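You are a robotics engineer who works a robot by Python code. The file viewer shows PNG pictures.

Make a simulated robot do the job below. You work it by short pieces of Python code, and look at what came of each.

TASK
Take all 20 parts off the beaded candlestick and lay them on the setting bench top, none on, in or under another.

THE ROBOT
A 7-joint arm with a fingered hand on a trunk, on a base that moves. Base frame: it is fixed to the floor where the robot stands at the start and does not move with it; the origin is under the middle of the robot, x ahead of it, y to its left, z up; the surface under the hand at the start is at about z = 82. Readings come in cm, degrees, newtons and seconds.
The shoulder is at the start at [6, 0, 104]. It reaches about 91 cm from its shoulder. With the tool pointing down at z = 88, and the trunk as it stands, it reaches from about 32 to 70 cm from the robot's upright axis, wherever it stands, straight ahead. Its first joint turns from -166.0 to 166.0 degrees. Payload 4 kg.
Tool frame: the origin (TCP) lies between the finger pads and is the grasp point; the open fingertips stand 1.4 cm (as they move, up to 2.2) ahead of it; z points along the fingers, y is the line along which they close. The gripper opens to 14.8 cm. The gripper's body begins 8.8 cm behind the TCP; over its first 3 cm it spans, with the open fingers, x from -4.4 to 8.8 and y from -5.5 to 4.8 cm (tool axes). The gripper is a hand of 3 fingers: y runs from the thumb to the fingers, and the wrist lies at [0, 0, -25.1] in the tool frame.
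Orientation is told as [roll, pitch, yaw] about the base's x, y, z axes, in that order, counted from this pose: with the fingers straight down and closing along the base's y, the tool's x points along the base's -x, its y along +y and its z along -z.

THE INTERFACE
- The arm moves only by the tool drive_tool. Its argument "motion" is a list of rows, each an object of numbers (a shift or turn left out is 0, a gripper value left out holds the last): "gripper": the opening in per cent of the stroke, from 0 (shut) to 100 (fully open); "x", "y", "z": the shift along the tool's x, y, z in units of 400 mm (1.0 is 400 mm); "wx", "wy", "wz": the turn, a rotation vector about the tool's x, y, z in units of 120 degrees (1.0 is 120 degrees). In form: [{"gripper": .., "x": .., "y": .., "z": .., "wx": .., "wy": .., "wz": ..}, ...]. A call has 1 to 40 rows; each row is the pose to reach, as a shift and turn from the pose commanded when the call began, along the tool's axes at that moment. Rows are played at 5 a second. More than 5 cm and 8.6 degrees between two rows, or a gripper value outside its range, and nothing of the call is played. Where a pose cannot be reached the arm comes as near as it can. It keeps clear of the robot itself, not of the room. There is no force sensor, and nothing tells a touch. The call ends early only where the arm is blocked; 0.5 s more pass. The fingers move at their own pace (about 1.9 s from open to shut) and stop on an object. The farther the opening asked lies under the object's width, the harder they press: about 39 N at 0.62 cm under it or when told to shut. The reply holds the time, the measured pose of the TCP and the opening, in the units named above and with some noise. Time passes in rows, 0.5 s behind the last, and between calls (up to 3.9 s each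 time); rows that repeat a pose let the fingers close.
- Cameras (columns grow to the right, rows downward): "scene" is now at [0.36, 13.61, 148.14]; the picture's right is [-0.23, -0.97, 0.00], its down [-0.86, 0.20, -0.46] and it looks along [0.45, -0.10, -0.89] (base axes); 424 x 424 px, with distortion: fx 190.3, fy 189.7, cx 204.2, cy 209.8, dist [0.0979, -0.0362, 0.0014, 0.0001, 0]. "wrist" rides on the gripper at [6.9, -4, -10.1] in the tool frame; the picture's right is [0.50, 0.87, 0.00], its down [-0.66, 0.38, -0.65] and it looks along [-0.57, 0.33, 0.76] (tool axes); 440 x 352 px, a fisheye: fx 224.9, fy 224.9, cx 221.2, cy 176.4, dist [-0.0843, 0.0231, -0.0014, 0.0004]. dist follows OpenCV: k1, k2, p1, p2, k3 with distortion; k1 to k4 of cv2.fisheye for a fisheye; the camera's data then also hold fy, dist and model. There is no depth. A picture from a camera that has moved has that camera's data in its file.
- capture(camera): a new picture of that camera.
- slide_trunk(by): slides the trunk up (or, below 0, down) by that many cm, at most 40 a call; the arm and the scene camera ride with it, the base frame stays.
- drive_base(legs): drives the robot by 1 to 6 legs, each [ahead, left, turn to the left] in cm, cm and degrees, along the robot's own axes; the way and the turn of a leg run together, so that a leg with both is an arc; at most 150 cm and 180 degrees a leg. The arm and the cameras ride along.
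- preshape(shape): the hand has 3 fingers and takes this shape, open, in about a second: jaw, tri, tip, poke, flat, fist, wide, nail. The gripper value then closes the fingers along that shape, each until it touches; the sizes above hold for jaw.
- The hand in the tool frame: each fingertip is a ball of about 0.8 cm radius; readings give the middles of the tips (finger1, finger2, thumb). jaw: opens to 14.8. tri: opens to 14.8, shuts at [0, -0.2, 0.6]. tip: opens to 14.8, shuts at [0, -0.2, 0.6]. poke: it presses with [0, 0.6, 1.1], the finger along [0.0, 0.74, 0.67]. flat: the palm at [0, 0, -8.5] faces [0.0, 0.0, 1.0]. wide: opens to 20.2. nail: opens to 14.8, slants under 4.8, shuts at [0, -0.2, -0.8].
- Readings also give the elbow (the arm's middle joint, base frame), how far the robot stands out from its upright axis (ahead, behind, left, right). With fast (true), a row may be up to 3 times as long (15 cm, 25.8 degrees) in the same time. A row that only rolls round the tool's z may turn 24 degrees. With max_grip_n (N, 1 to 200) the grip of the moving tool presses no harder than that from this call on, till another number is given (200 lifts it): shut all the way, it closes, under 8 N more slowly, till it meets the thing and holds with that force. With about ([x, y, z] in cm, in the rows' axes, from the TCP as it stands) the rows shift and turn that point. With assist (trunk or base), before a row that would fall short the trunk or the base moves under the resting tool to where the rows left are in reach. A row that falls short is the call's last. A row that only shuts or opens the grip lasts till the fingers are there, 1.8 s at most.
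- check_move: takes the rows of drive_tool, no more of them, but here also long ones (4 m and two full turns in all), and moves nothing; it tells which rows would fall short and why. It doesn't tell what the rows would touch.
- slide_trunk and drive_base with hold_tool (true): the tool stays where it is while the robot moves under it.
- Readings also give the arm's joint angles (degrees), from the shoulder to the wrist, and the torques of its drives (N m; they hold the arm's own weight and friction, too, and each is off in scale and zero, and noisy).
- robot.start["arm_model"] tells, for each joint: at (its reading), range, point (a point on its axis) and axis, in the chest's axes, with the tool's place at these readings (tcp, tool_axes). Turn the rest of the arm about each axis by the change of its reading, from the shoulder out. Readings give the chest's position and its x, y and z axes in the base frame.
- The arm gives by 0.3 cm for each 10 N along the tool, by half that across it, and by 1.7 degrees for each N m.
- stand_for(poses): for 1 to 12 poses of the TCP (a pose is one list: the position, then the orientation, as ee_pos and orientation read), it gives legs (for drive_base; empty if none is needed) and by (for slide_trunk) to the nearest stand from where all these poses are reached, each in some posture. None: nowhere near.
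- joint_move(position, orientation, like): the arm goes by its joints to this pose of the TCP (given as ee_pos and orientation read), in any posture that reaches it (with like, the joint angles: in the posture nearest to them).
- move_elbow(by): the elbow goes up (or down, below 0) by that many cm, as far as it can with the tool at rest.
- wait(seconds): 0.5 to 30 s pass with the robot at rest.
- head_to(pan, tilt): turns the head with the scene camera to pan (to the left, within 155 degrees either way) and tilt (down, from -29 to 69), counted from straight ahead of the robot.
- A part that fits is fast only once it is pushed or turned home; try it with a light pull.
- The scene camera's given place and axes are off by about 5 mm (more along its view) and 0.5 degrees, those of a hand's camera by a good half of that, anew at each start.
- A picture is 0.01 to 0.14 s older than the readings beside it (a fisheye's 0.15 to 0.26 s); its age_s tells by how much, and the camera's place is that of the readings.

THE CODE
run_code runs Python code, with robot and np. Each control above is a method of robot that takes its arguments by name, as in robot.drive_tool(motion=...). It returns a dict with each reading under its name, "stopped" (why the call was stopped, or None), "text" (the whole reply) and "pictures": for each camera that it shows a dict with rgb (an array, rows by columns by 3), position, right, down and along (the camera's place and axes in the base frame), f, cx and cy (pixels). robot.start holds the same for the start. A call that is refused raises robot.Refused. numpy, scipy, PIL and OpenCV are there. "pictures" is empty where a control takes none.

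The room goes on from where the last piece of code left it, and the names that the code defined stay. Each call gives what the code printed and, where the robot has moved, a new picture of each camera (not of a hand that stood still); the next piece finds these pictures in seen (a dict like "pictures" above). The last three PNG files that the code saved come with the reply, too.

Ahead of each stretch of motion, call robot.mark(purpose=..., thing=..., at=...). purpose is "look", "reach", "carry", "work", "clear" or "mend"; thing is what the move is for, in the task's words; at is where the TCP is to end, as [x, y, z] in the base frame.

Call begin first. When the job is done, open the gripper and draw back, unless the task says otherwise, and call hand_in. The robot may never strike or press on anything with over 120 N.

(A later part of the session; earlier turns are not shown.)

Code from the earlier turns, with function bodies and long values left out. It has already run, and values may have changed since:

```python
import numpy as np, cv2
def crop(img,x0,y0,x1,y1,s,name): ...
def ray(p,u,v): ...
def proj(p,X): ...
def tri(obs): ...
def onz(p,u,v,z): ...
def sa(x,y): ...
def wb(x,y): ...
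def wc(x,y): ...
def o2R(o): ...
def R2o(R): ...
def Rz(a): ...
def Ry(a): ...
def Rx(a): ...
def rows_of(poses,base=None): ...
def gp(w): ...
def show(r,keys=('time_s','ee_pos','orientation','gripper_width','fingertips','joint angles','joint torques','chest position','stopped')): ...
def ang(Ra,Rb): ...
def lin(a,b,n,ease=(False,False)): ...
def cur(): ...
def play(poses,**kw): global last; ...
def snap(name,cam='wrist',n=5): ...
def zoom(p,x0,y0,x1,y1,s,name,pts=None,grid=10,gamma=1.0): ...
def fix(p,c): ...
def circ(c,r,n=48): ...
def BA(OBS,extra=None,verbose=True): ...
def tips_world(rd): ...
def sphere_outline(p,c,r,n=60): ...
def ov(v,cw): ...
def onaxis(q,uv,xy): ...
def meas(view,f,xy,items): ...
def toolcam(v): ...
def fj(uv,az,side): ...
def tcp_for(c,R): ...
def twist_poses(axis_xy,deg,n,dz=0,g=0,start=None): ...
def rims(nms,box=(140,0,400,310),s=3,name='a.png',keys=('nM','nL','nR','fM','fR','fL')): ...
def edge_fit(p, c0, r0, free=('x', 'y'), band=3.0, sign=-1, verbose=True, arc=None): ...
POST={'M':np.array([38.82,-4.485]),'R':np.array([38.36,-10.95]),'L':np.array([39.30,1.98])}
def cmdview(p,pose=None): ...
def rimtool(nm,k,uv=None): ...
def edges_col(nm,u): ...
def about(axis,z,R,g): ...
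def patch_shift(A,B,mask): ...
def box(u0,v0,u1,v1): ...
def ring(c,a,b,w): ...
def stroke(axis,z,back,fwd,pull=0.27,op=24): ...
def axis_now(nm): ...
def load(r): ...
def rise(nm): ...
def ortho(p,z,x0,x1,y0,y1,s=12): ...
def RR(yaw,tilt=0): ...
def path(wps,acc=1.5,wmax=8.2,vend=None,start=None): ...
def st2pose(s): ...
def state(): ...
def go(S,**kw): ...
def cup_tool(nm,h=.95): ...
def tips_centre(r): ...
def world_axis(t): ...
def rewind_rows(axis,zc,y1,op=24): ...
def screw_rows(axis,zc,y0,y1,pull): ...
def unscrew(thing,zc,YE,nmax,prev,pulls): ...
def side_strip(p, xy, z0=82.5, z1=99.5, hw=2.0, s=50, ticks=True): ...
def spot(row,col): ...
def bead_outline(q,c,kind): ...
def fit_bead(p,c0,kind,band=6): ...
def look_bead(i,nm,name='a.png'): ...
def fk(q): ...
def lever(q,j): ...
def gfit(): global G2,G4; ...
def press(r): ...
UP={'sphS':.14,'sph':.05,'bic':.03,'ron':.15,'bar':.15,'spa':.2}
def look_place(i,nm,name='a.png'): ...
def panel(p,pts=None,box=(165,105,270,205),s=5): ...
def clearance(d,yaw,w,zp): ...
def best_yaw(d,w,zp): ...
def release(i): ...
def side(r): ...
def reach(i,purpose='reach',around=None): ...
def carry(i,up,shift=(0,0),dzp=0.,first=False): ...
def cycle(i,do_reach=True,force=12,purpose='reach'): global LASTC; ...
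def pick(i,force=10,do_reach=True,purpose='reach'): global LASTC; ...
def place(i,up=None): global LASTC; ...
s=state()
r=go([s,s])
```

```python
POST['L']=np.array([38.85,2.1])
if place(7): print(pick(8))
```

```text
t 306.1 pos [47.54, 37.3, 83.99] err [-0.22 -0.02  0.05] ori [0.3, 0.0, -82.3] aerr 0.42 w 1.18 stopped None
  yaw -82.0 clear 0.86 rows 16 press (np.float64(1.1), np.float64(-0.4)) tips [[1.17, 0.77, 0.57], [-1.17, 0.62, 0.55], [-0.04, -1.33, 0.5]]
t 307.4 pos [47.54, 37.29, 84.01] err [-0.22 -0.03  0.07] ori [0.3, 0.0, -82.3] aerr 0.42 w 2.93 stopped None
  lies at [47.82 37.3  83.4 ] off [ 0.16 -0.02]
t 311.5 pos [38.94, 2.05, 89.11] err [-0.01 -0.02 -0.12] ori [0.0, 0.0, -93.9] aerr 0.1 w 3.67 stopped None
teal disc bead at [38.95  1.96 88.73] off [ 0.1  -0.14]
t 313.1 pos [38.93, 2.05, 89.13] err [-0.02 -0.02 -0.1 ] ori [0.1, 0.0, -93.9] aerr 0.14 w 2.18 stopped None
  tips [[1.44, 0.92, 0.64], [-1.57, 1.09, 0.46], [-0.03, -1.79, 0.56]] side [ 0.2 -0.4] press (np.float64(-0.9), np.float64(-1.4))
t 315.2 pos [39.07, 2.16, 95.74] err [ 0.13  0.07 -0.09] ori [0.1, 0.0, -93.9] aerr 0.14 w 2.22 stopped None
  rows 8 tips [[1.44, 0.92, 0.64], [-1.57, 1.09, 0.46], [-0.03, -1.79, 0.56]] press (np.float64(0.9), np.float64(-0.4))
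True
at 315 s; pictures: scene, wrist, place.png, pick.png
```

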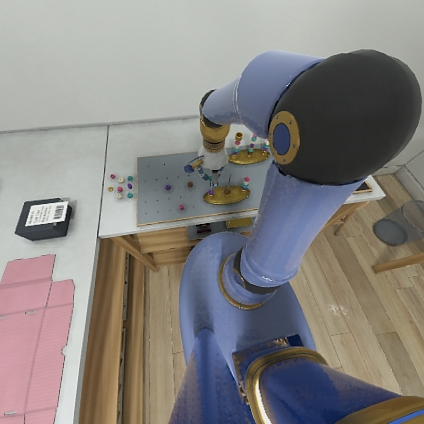

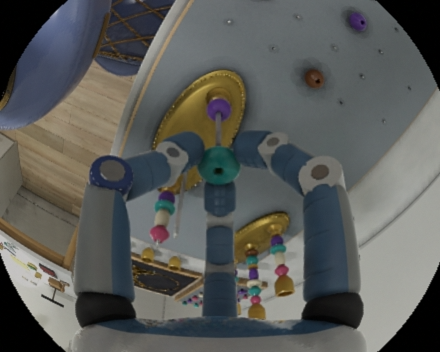

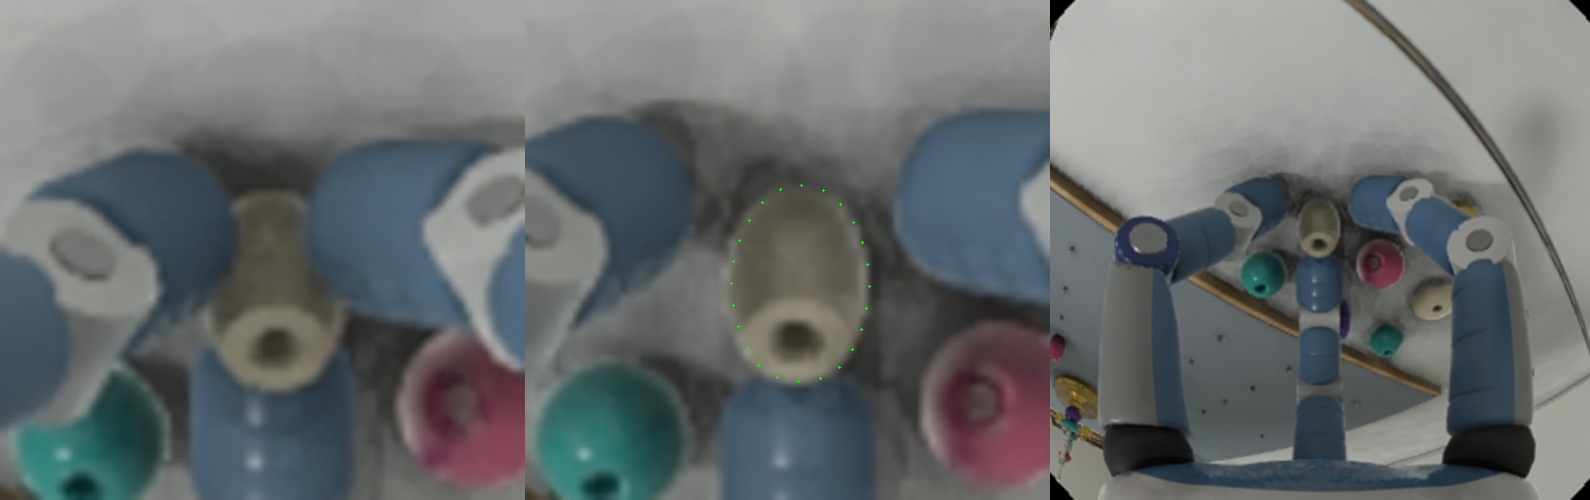

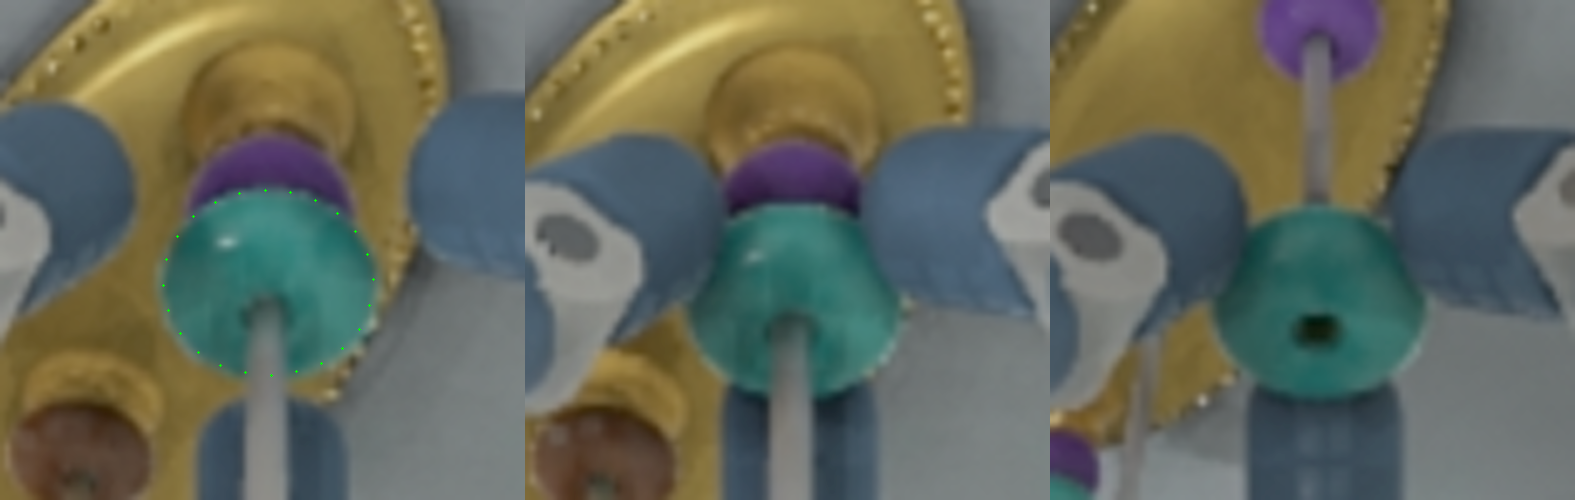

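```python
UP['bic']=-.3
if place(8): print(pick(9,force=12))
```

```text
t 318.7 pos [47.94, 41.24, 83.5] err [-0.08 -0.01 -0.05] ori [0.0, -0.3, -57.9] aerr 0.32 w 2.15 stopped None
  yaw -58.0 clear 0.7 rows 17 press (np.float64(-0.7), np.float64(0.8)) tips [[1.44, 0.92, 0.64], [-1.64, 0.96, 0.61], [0.01, -1.8, 0.65]]
t 320.1 pos [47.94, 41.25, 83.51] err [-0.08 -0.   -0.04] ori [0.1, -0.2, -57.9] aerr 0.25 w 3.71 stopped None
  lies at [48.09 41.07 82.74] off [ 0.16 -0.14]
t 324.8 pos [38.23, -11.04, 93.04] err [-0.02 -0.09  0.24] ori [0.2, 0.0, -94.1] aerr 0.22 w 3.33 stopped None
pink bicone bead at [ 37.99 -10.94  92.55] off [-0.16 -0.02]
t 326.0 pos [38.22, -11.04, 93.0] err [-0.03 -0.09  0.2 ] ori [0.2, 0.0, -94.1] aerr 0.22 w 1.67 stopped None
  tips [[1.41, 0.69, 0.58], [-1.47, 0.92, 0.56], [0.02, -1.6, 0.6]] side [1.2 0.3] press (np.float64(0.2), np.float64(-1.1))
t 327.4 pos [38.26, -10.96, 96.31] err [0.07 0.01 0.06] ori [0.3, 0.0, -94.1] aerr 0.32 w 1.68 stopped None
  rows 5 tips [[1.27, 0.71, 0.52], [-1.47, 0.92, 0.56], [0.02, -1.6, 0.6]] press (np.float64(0.8), np.float64(-1.1))
True
at 327 s; pictures: scene, wrist, place.png, pick.png
```

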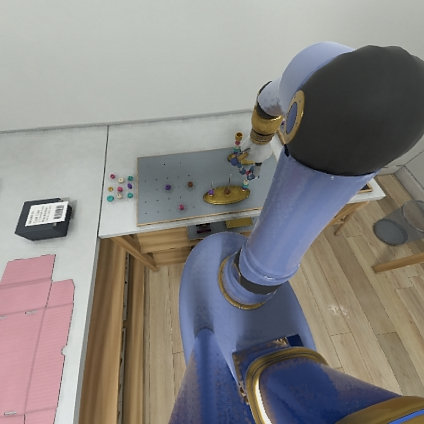

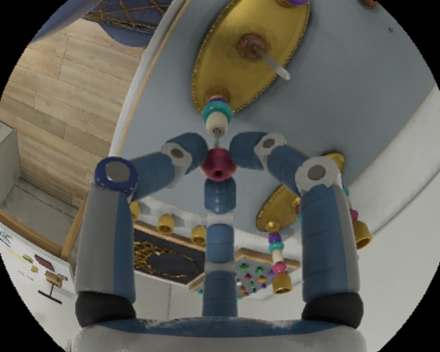

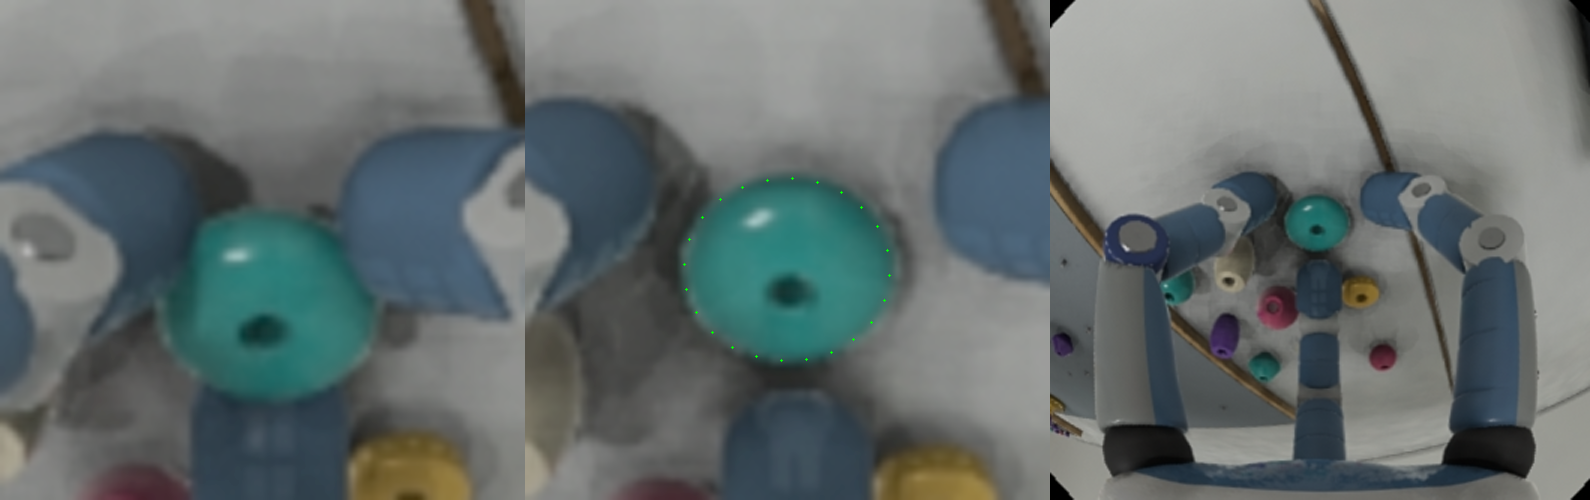

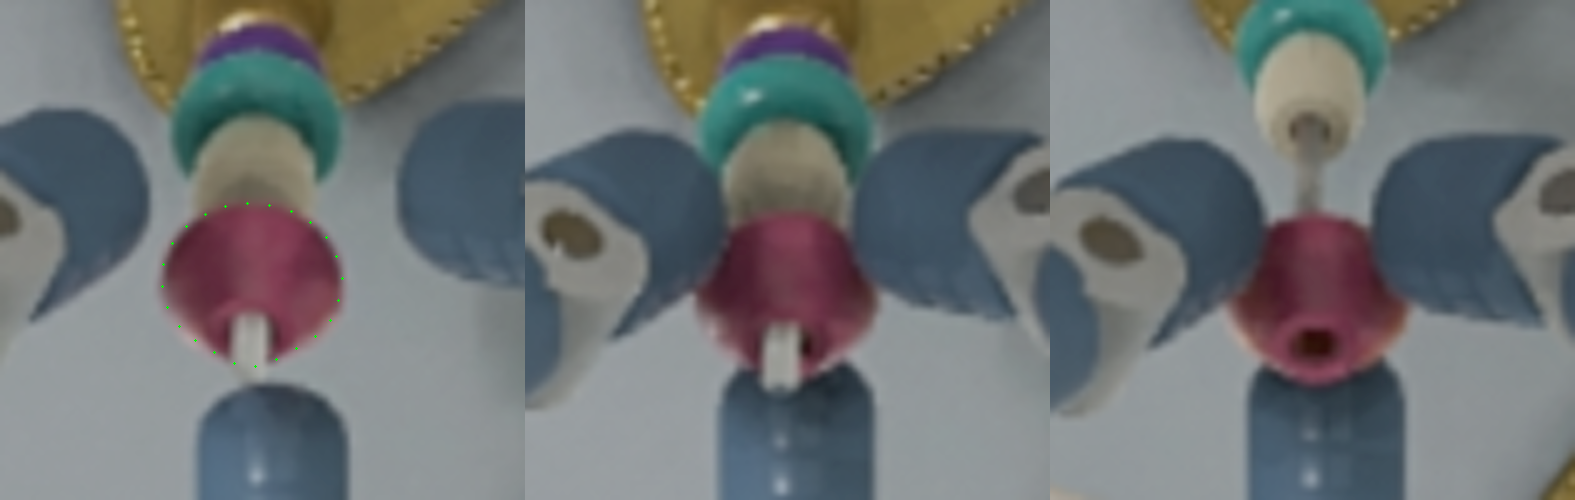

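```python
if place(9): print(pick(10))
```

```text
t 331.3 pos [43.25, 33.76, 83.44] err [-0.05  0.03 -0.11] ori [0.0, 0.0, -75.9] aerr 0.1 w 1.61 stopped None
  yaw -76.0 clear 0.71 rows 19 press (np.float64(-0.6), np.float64(1.1)) tips [[1.3, 0.84, 0.51], [-1.55, 0.8, 0.59], [0.02, -1.6, 0.6]]
t 332.5 pos [43.24, 33.76, 83.43] err [-0.06  0.03 -0.12] ori [0.0, 0.0, -75.9] aerr 0.1 w 3.41 stopped None
  lies at [43.28 33.58 83.17] off [ 0.08 -0.14]
t 337.3 pos [38.13, -10.9, 91.03] err [-0.05  0.06  0.05] ori [0.0, 0.1, -93.8] aerr 0.22 w 2.91 stopped None
white barrel bead at [ 38.16 -11.09  90.43] off [ 0.08 -0.16]
t 338.6 pos [38.12, -10.95, 91.06] err [-0.06  0.01  0.08] ori [0.0, 0.1, -93.8] aerr 0.22 w 1.06 stopped None
  tips [[1.21, 0.69, 0.63], [-1.15, 0.81, 0.52], [-0.05, -1.26, 0.52]] side [0.6 0.7] press (np.float64(0.8), np.float64(-0.7))
t 340.5 pos [38.12, -10.99, 96.44] err [-0.04  0.   -0.03] ori [0.1, 0.1, -93.8] aerr 0.24 w 1.13 stopped None
  rows 7 tips [[1.16, 0.75, 0.54], [-1.15, 0.81, 0.52], [-0.05, -1.26, 0.52]] press (np.float64(1.9), np.float64(-0.9))
True
at 340 s; pictures: scene, wrist, place.png, pick.png
```

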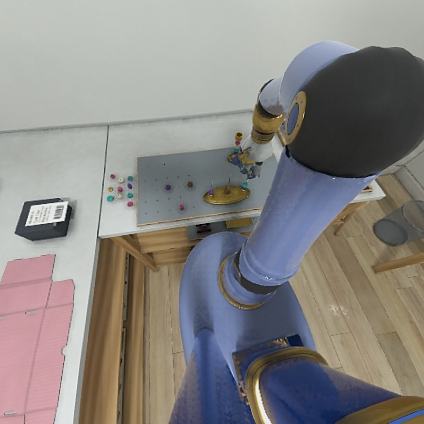

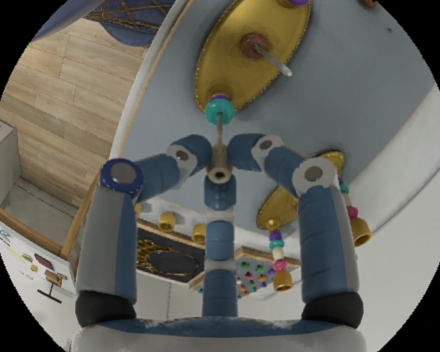

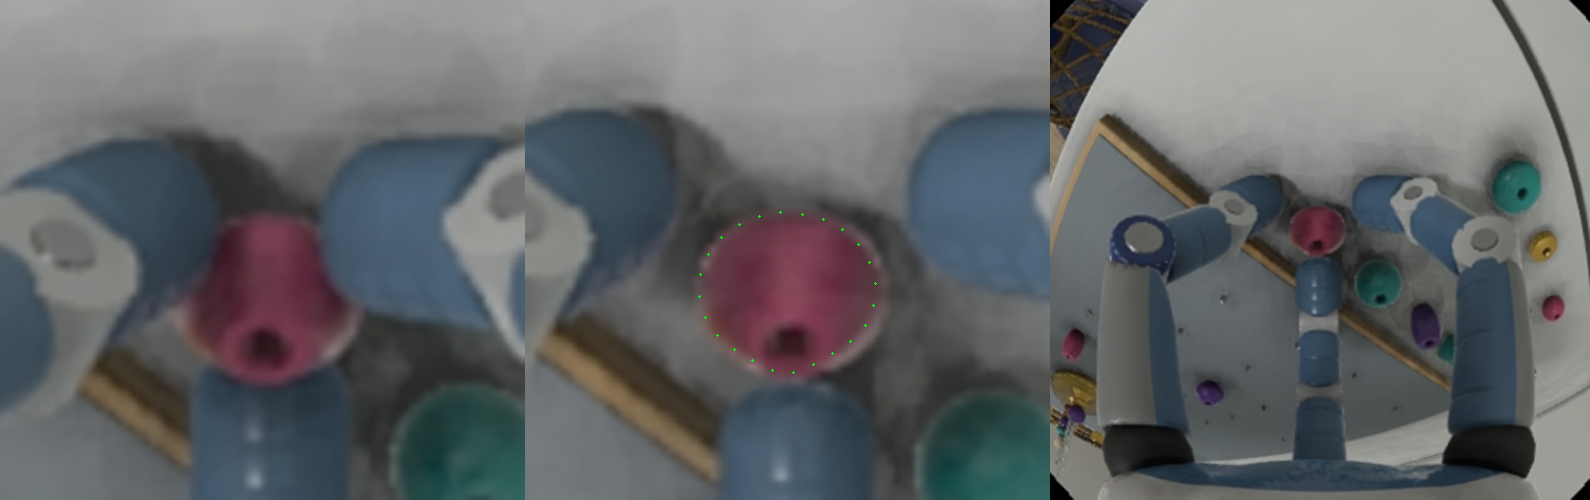

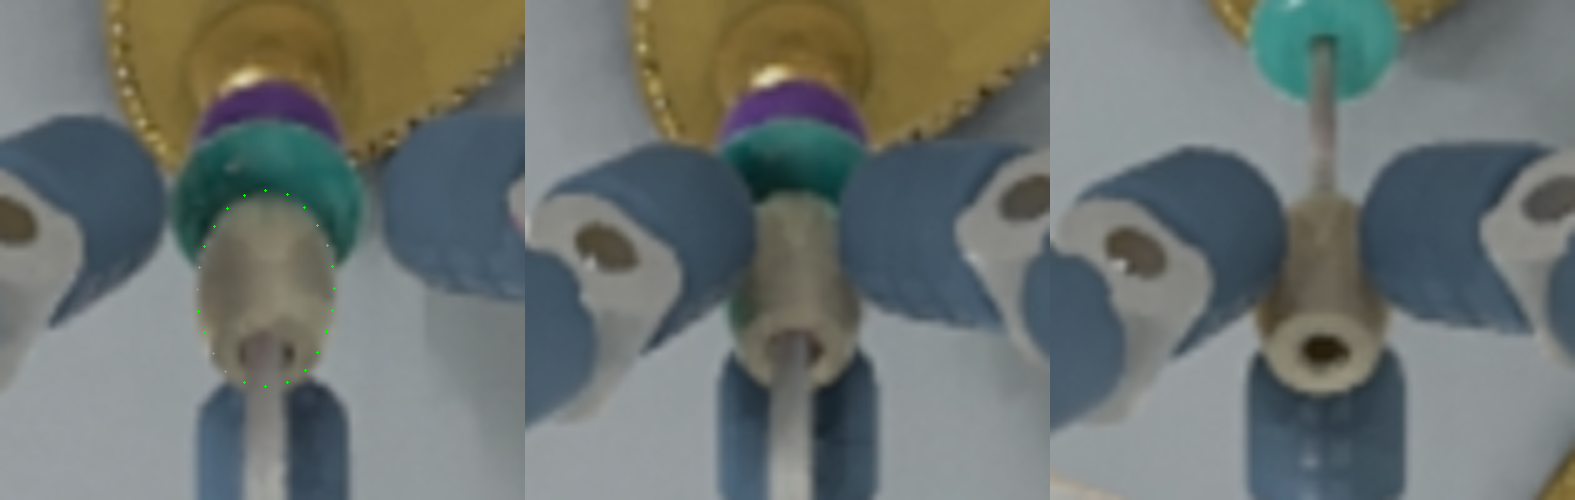

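```python
UP['ron']=0.
if place(10,up=-.1): print(pick(11))
```

```text
t 344.5 pos [43.66, 37.58, 83.9] err [ 0.09 -0.05  0.06] ori [0.1, -0.2, -70.1] aerr 0.24 w 1.11 stopped None
  yaw -70.0 clear 0.88 rows 19 press (np.float64(2.5), np.float64(-0.2)) tips [[1.22, 0.63, 0.58], [-1.28, 0.77, 0.63], [-0.05, -1.26, 0.52]]
t 345.9 pos [43.66, 37.59, 83.87] err [ 0.09 -0.04  0.03] ori [0.1, -0.1, -70.1] aerr 0.17 w 2.85 stopped None
  lies at [43.65 37.59 83.4 ] off [ 0.18 -0.02]
t 350.9 pos [38.19, -11.06, 89.18] err [-0.03 -0.04 -0.1 ] ori [0.3, 0.0, -94.0] aerr 0.3 w 3.54 stopped None
teal disc bead at [ 38.12 -11.08  88.73] off [ 0.   -0.08]
t 352.5 pos [38.14, -11.05, 89.17] err [-0.08 -0.03 -0.11] ori [0.2, 0.0, -94.0] aerr 0.2 w 1.92 stopped None
  tips [[1.58, 0.89, 0.53], [-1.55, 0.91, 0.5], [0.03, -1.83, 0.63]] side [ 1.  -0.2] press (np.float64(-1.7), np.float64(-5.0))
t 354.5 pos [38.15, -10.89, 95.92] err [-0.01  0.12  0.09] ori [0.3, 0.0, -93.9] aerr 0.32 w 2.02 stopped None
  rows 8 tips [[1.54, 0.91, 0.65], [-1.55, 0.97, 0.56], [0.03, -1.83, 0.63]] press (np.float64(-0.7), np.float64(-1.2))
True
at 354 s; pictures: scene, wrist, place.png, pick.png
```

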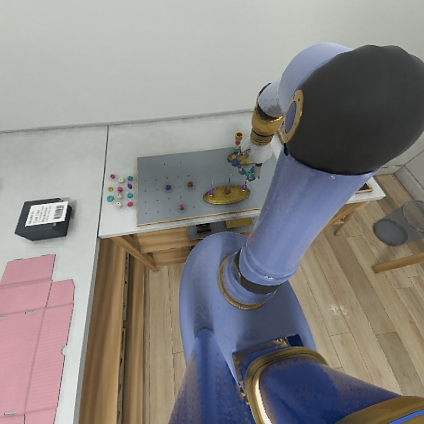

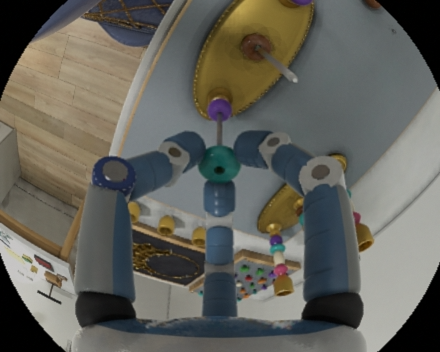

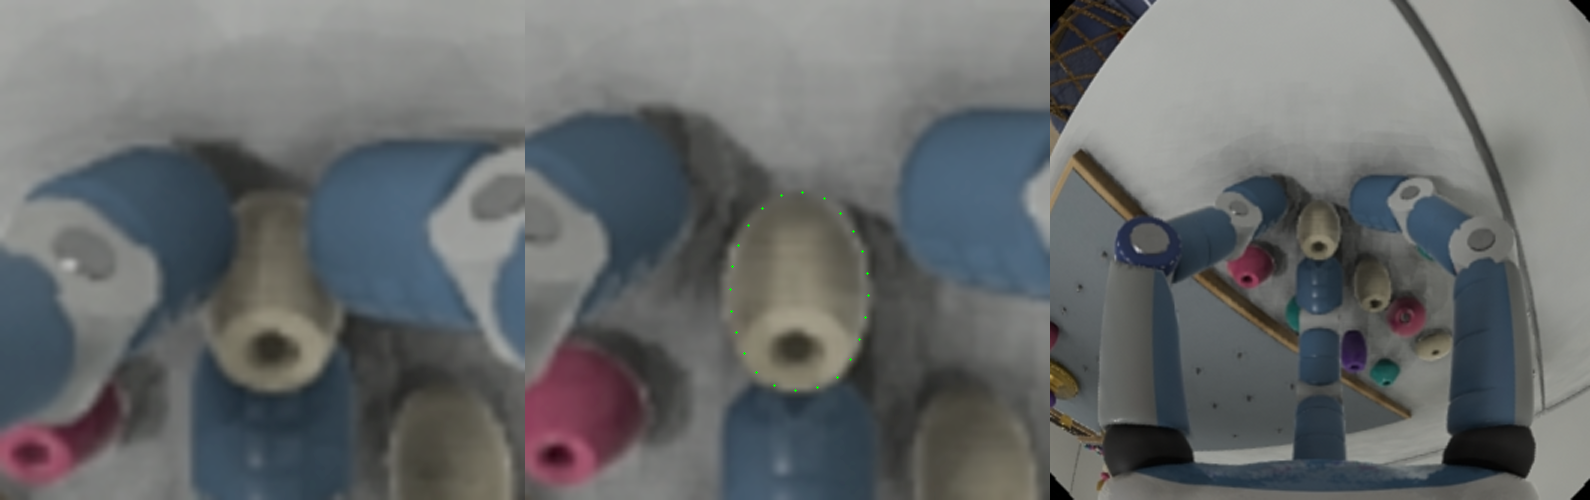

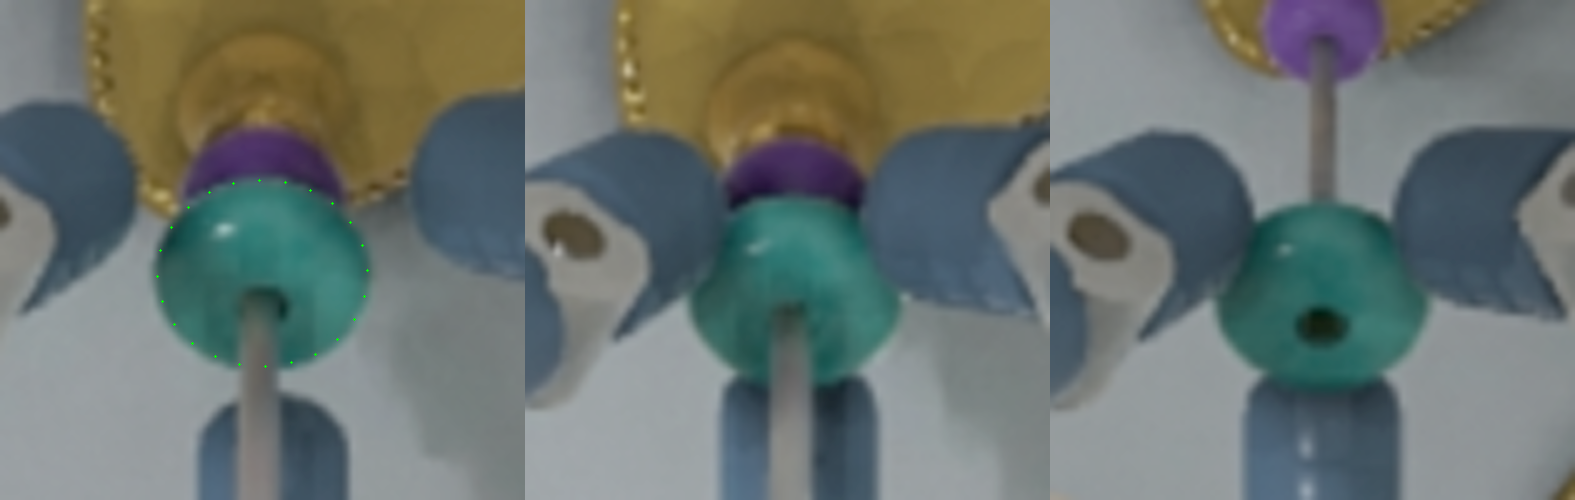

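```python
UP['sph']=-.18
if place(11): print(pick(12))
```

```text
t 358.6 pos [43.96, 41.54, 83.56] err [0.12 0.05 0.01] ori [-0.2, -0.2, -85.1] aerr 0.3 w 1.93 stopped None
  yaw -85.0 clear 0.45 rows 20 press (np.float64(-0.4), np.float64(0.1)) tips [[1.54, 0.91, 0.65], [-1.59, 0.82, 0.47], [0.03, -1.83, 0.63]]
t 359.8 pos [43.96, 41.53, 83.6] err [0.12 0.04 0.05] ori [-0.2, -0.1, -85.1] aerr 0.25 w 3.98 stopped None
  lies at [43.88 41.5  82.74] off [0.14 0.  ]
t 364.6 pos [38.88, 2.04, 87.81] err [-0.11  0.02  0.2 ] ori [-0.1, 0.1, -94.1] aerr 0.17 w 3.29 stopped None
purple ball bead at [39.09  1.94 87.24] off [ 0.2 -0.1]
t 366.1 pos [38.99, 2.0, 87.58] err [-0.12  0.04 -0.03] ori [-0.2, 0.1, -94.1] aerr 0.24 w 1.64 stopped None
  tips [[1.41, 0.74, 0.62], [-1.37, 0.78, 0.51], [-0.05, -1.66, 0.6]] side [2.2 0.1] press (np.float64(-2.2), np.float64(-6.6))
t 368.5 pos [38.99, 1.85, 96.29] err [-0.01 -0.1   0.04] ori [-0.1, 0.1, -94.1] aerr 0.17 w 1.64 stopped None
  rows 10 tips [[1.39, 0.79, 0.57], [-1.27, 0.75, 0.57], [-0.05, -1.66, 0.6]] press (np.float64(-2.0), np.float64(-1.2))
True
at 369 s; pictures: scene, wrist, place.png, pick.png
```

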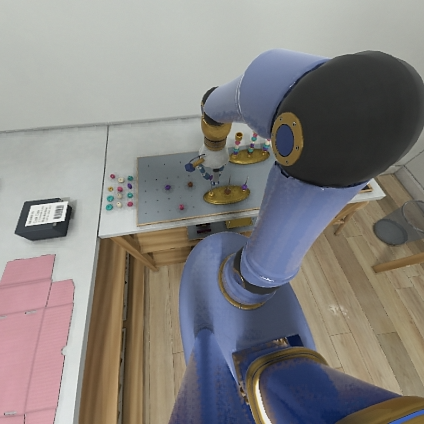

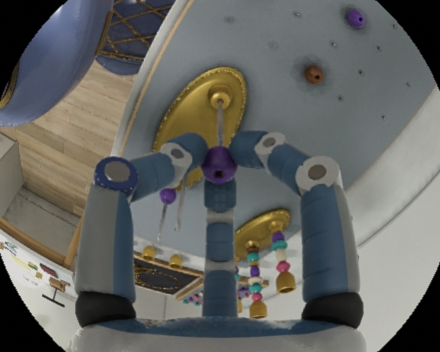

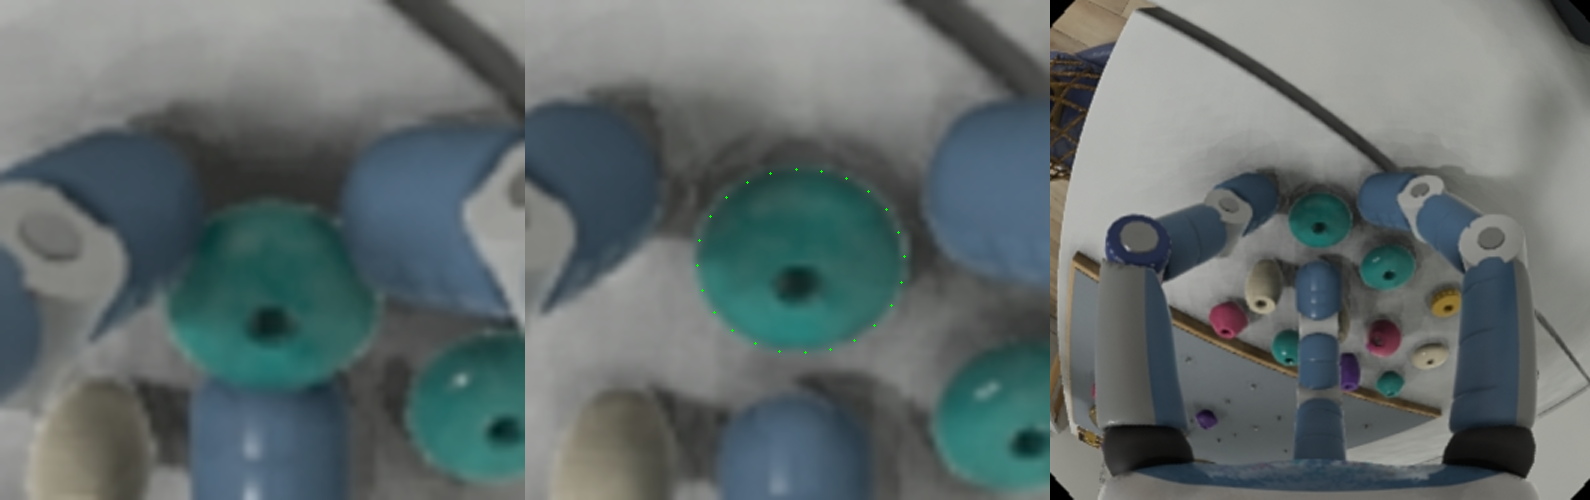

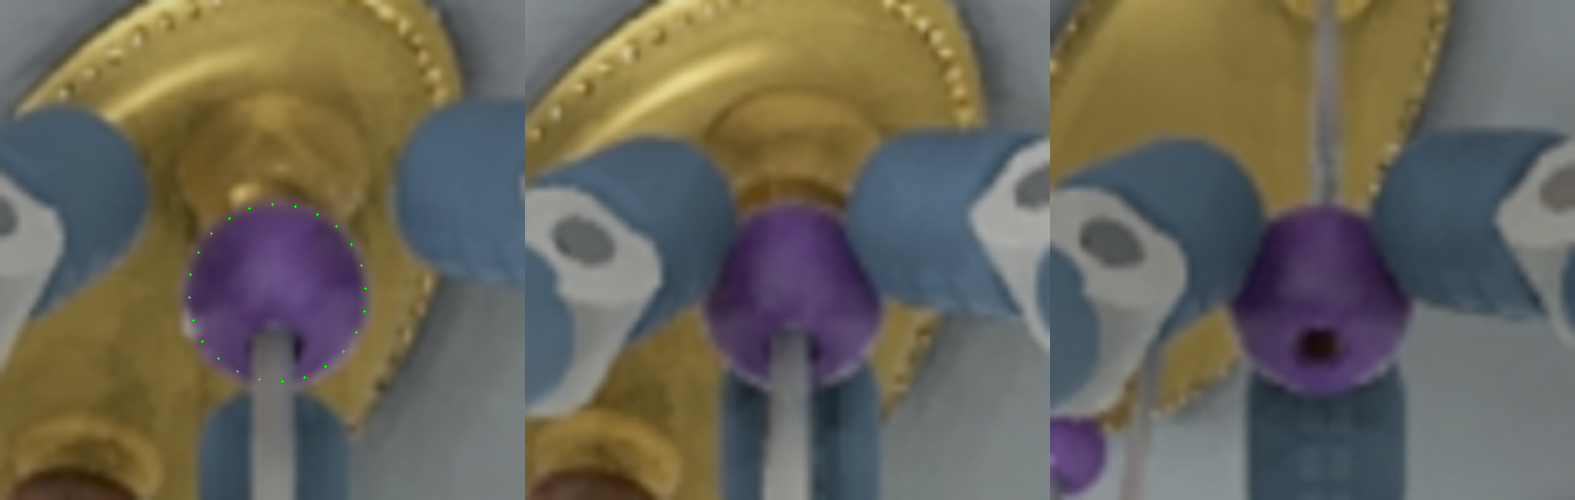

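```python
UP['sph']=-.14
if place(12,up=-.2): print(pick(13))
```

```text
t 371.6 pos [39.16, 34.03, 83.63] err [0.05 0.01 0.08] ori [0.1, -0.1, -76.2] aerr 0.24 w 1.65 stopped None
  yaw -76.0 clear 0.75 rows 15 press (np.float64(-0.5), np.float64(0.3)) tips [[1.38, 0.7, 0.47], [-1.27, 0.75, 0.57], [-0.05, -1.66, 0.6]]
t 373.0 pos [39.16, 34.06, 83.62] err [0.05 0.04 0.07] ori [0.2, 0.0, -76.2] aerr 0.28 w 3.37 stopped None
  lies at [39.19 33.87 83.17] off [ 0.18 -0.14]
t 377.9 pos [38.13, -10.96, 87.66] err [-0.09  0.09  0.01] ori [-0.2, 0.0, -94.1] aerr 0.22 w 3.39 stopped None
purple ball bead at [ 38.18 -11.15  87.24] off [ 0.06 -0.12]
t 379.4 pos [38.14, -10.98, 87.69] err [-0.08  0.07  0.04] ori [-0.1, 0.0, -94.1] aerr 0.14 w 1.75 stopped None
  tips [[1.43, 0.78, 0.57], [-1.37, 0.8, 0.54], [-0.02, -1.66, 0.64]] side [-0.   0.4] press (np.float64(-0.1), np.float64(-1.1))
t 381.8 pos [38.15, -10.99, 96.13] err [-0.07  0.08 -0.12] ori [-0.1, 0.0, -94.1] aerr 0.14 w 1.59 stopped None
  rows 10 tips [[1.43, 0.78, 0.57], [-1.37, 0.8, 0.54], [-0.02, -1.66, 0.64]] press (np.float64(-2.0), np.float64(-1.1))
True
at 382 s; pictures: scene, wrist, place.png, pick.png
```

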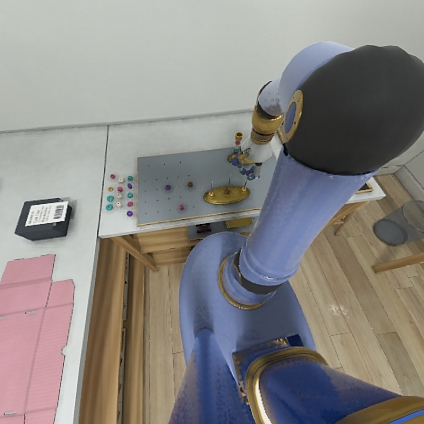

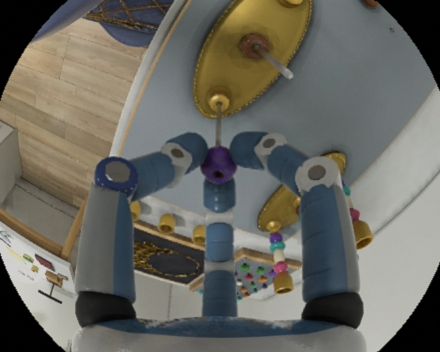

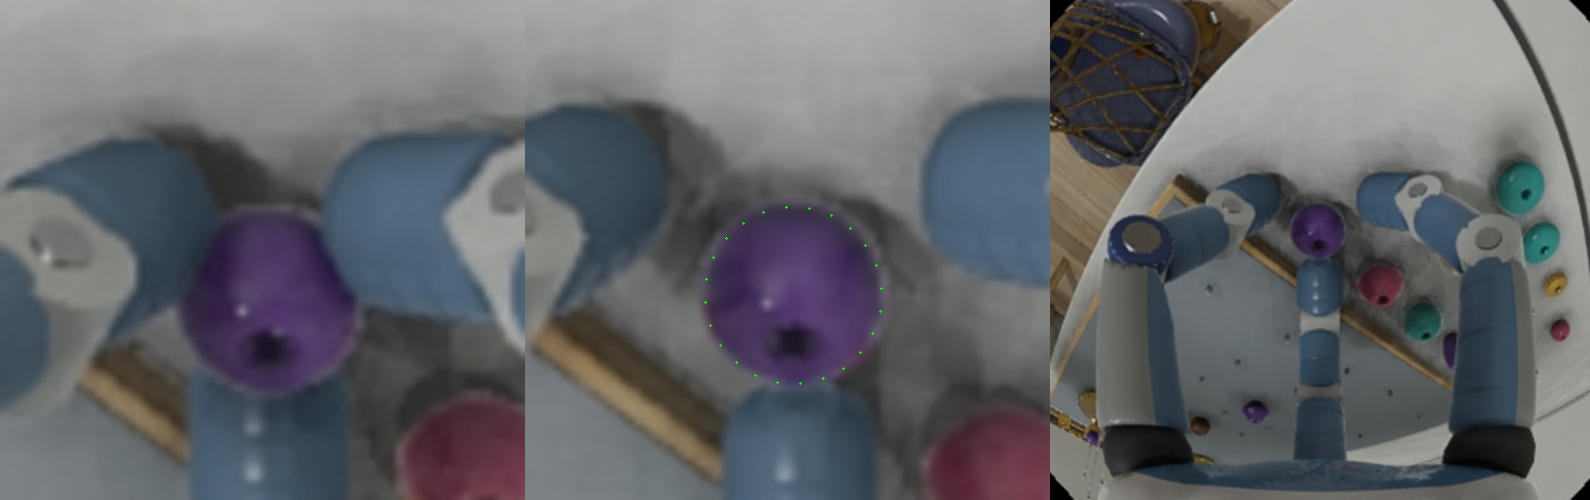

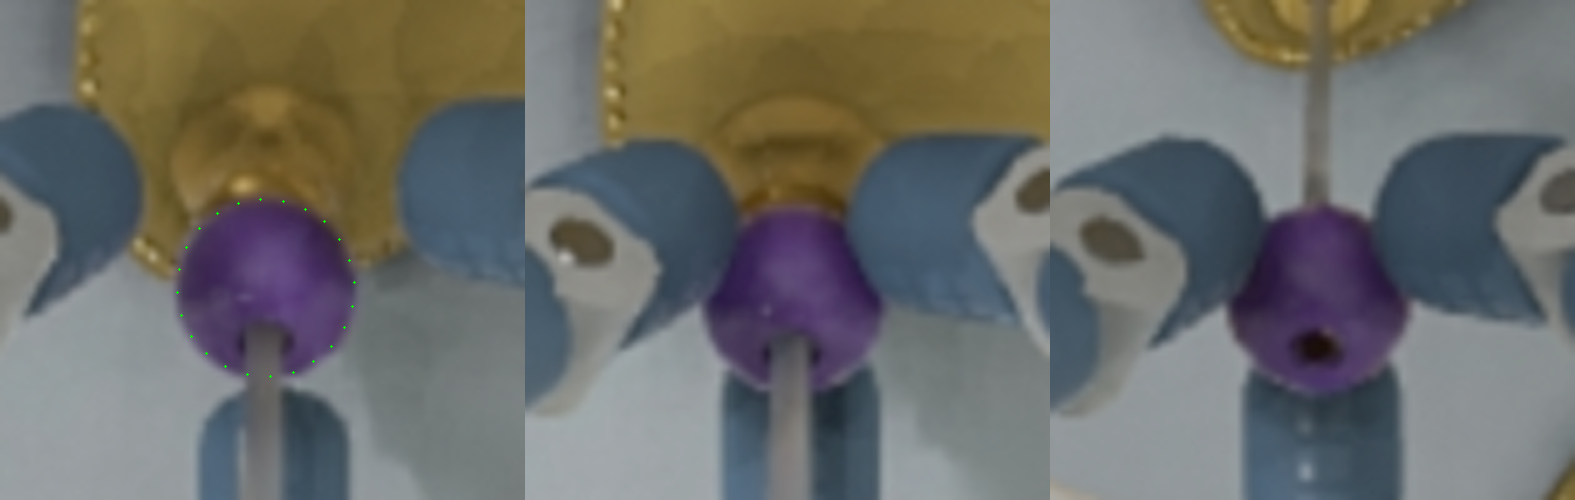

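```python
UP['spa']=0.
if place(13,up=-.2): print(pick(14))
```

```text
t 385.7 pos [39.35, 37.99, 83.64] err [-0.03  0.07  0.09] ori [0.1, -0.1, -67.1] aerr 0.17 w 1.56 stopped None
  yaw -67.0 clear 0.65 rows 19 press (np.float64(-0.3), np.float64(0.1)) tips [[1.43, 0.78, 0.57], [-1.37, 0.8, 0.54], [-0.02, -1.66, 0.64]]
t 386.9 pos [39.4, 37.87, 83.68] err [ 0.02 -0.05  0.13] ori [0.2, 0.0, -67.1] aerr 0.22 w 3.33 stopped None
  lies at [39.34 37.84 83.17] off [ 0.06 -0.06]
t 391.4 pos [38.95, 1.82, 86.44] err [-0.12 -0.16 -0.02] ori [0.0, 0.0, -93.8] aerr 0.2 w 3.07 stopped None
gold spacer at [39.09  1.78 85.91] off [ 0.12 -0.22]
t 393.1 pos [39.09, 1.79, 86.49] err [-0.05 -0.06  0.03] ori [0.0, 0.0, -93.8] aerr 0.2 w 1.39 stopped None
  tips [[1.25, 0.79, 0.58], [-1.13, 0.56, 0.53], [0.01, -1.49, 0.58]] side [0.1 0.3] press (np.float64(1.1), np.float64(-1.8))
t 395.8 pos [39.13, 1.77, 95.58] err [-0.01 -0.06 -0.08] ori [0.1, 0.0, -93.8] aerr 0.22 w 1.23 stopped None
  rows 11 tips [[1.34, 0.7, 0.73], [-0.96, 0.6, 0.46], [0.05, -1.48, 0.59]] press (np.float64(-0.1), np.float64(-0.9))
True
at 396 s; pictures: scene, wrist, place.png, pick.png
```

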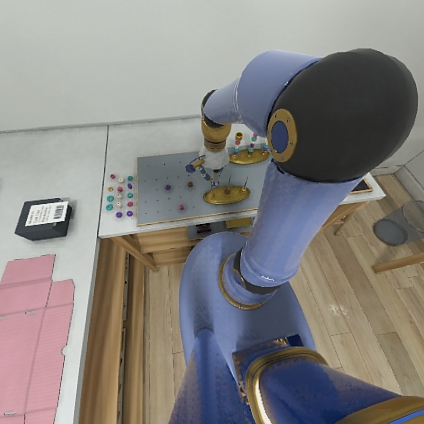

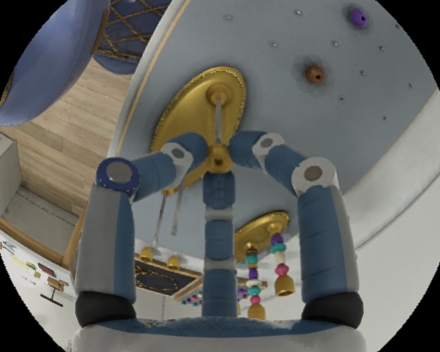

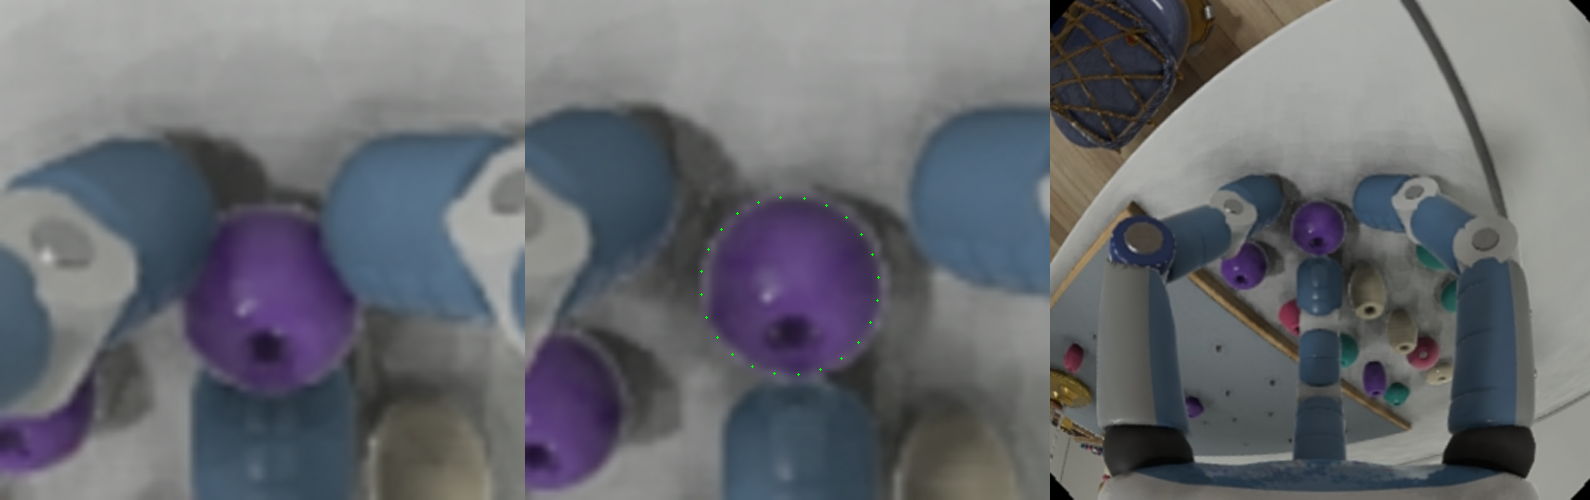

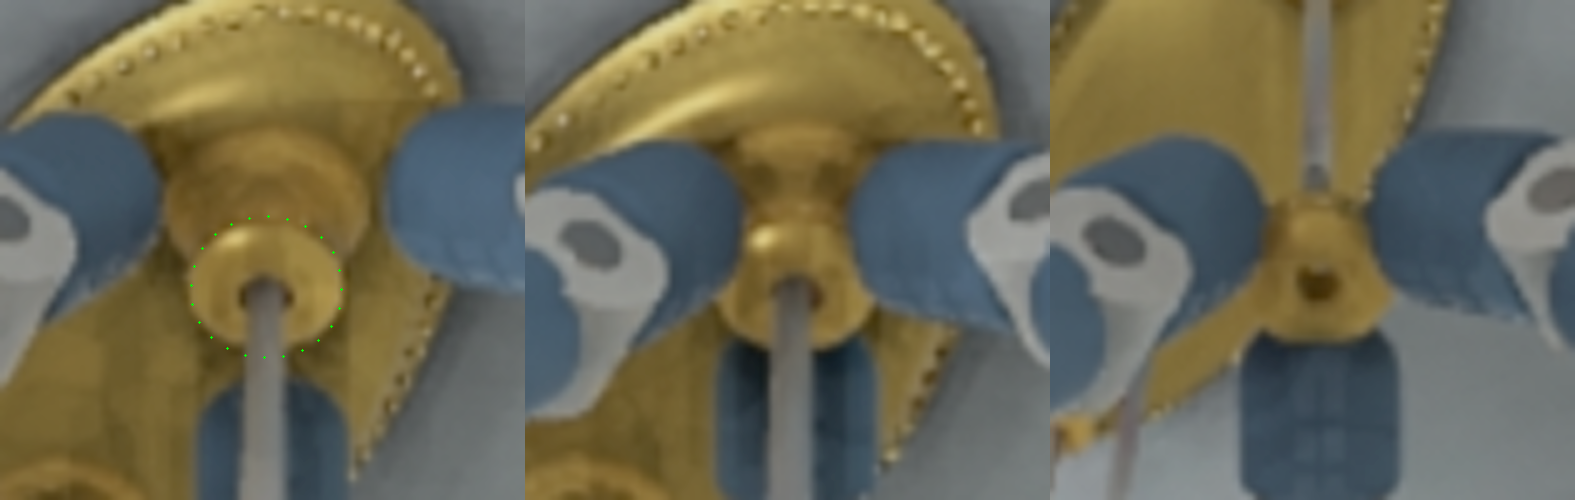

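```python
UP['spa']=-.07
if place(14): print(pick(15))
```

```text
t 399.2 pos [39.63, 42.0, 83.64] err [-0.02  0.21  0.09] ori [0.2, 0.1, -82.1] aerr 0.25 w 1.34 stopped None
  yaw -82.0 clear 0.67 rows 17 press (np.float64(-0.2), np.float64(1.7)) tips [[1.22, 0.72, 0.67], [-1.11, 0.61, 0.54], [0.03, -1.49, 0.65]]
t 400.5 pos [39.63, 41.99, 83.64] err [-0.02  0.2   0.09] ori [0.2, 0.1, -82.1] aerr 0.25 w 3.11 stopped None
  lies at [39.61 41.77 82.58] off [ 0.06 -0.02]
t 405.9 pos [38.31, -11.18, 86.39] err [ 0.07 -0.08  0.  ] ori [-0.1, 0.3, -93.9] aerr 0.33 w 3.09 stopped None
gold spacer at [ 38.2  -11.36  85.91] off [ 0.06 -0.28]
t 407.5 pos [38.28, -11.11, 86.37] err [ 0.    0.16 -0.02] ori [0.0, 0.3, -93.9] aerr 0.32 w 1.49 stopped None
  tips [[1.17, 0.82, 0.49], [-1.15, 0.61, 0.46], [-0.07, -1.72, 0.55]] side [1.1 0.2] press (np.float64(-0.3), np.float64(-3.5))
t 410.1 pos [38.29, -11.23, 95.76] err [0.07 0.05 0.1 ] ori [0.1, 0.3, -93.9] aerr 0.33 w 1.46 stopped None
  rows 11 tips [[1.24, 0.69, 0.49], [-1.15, 0.61, 0.46], [-0.02, -1.46, 0.57]] press (np.float64(1.1), np.float64(-0.4))
True
at 410 s; pictures: scene, wrist, place.png, pick.png
```

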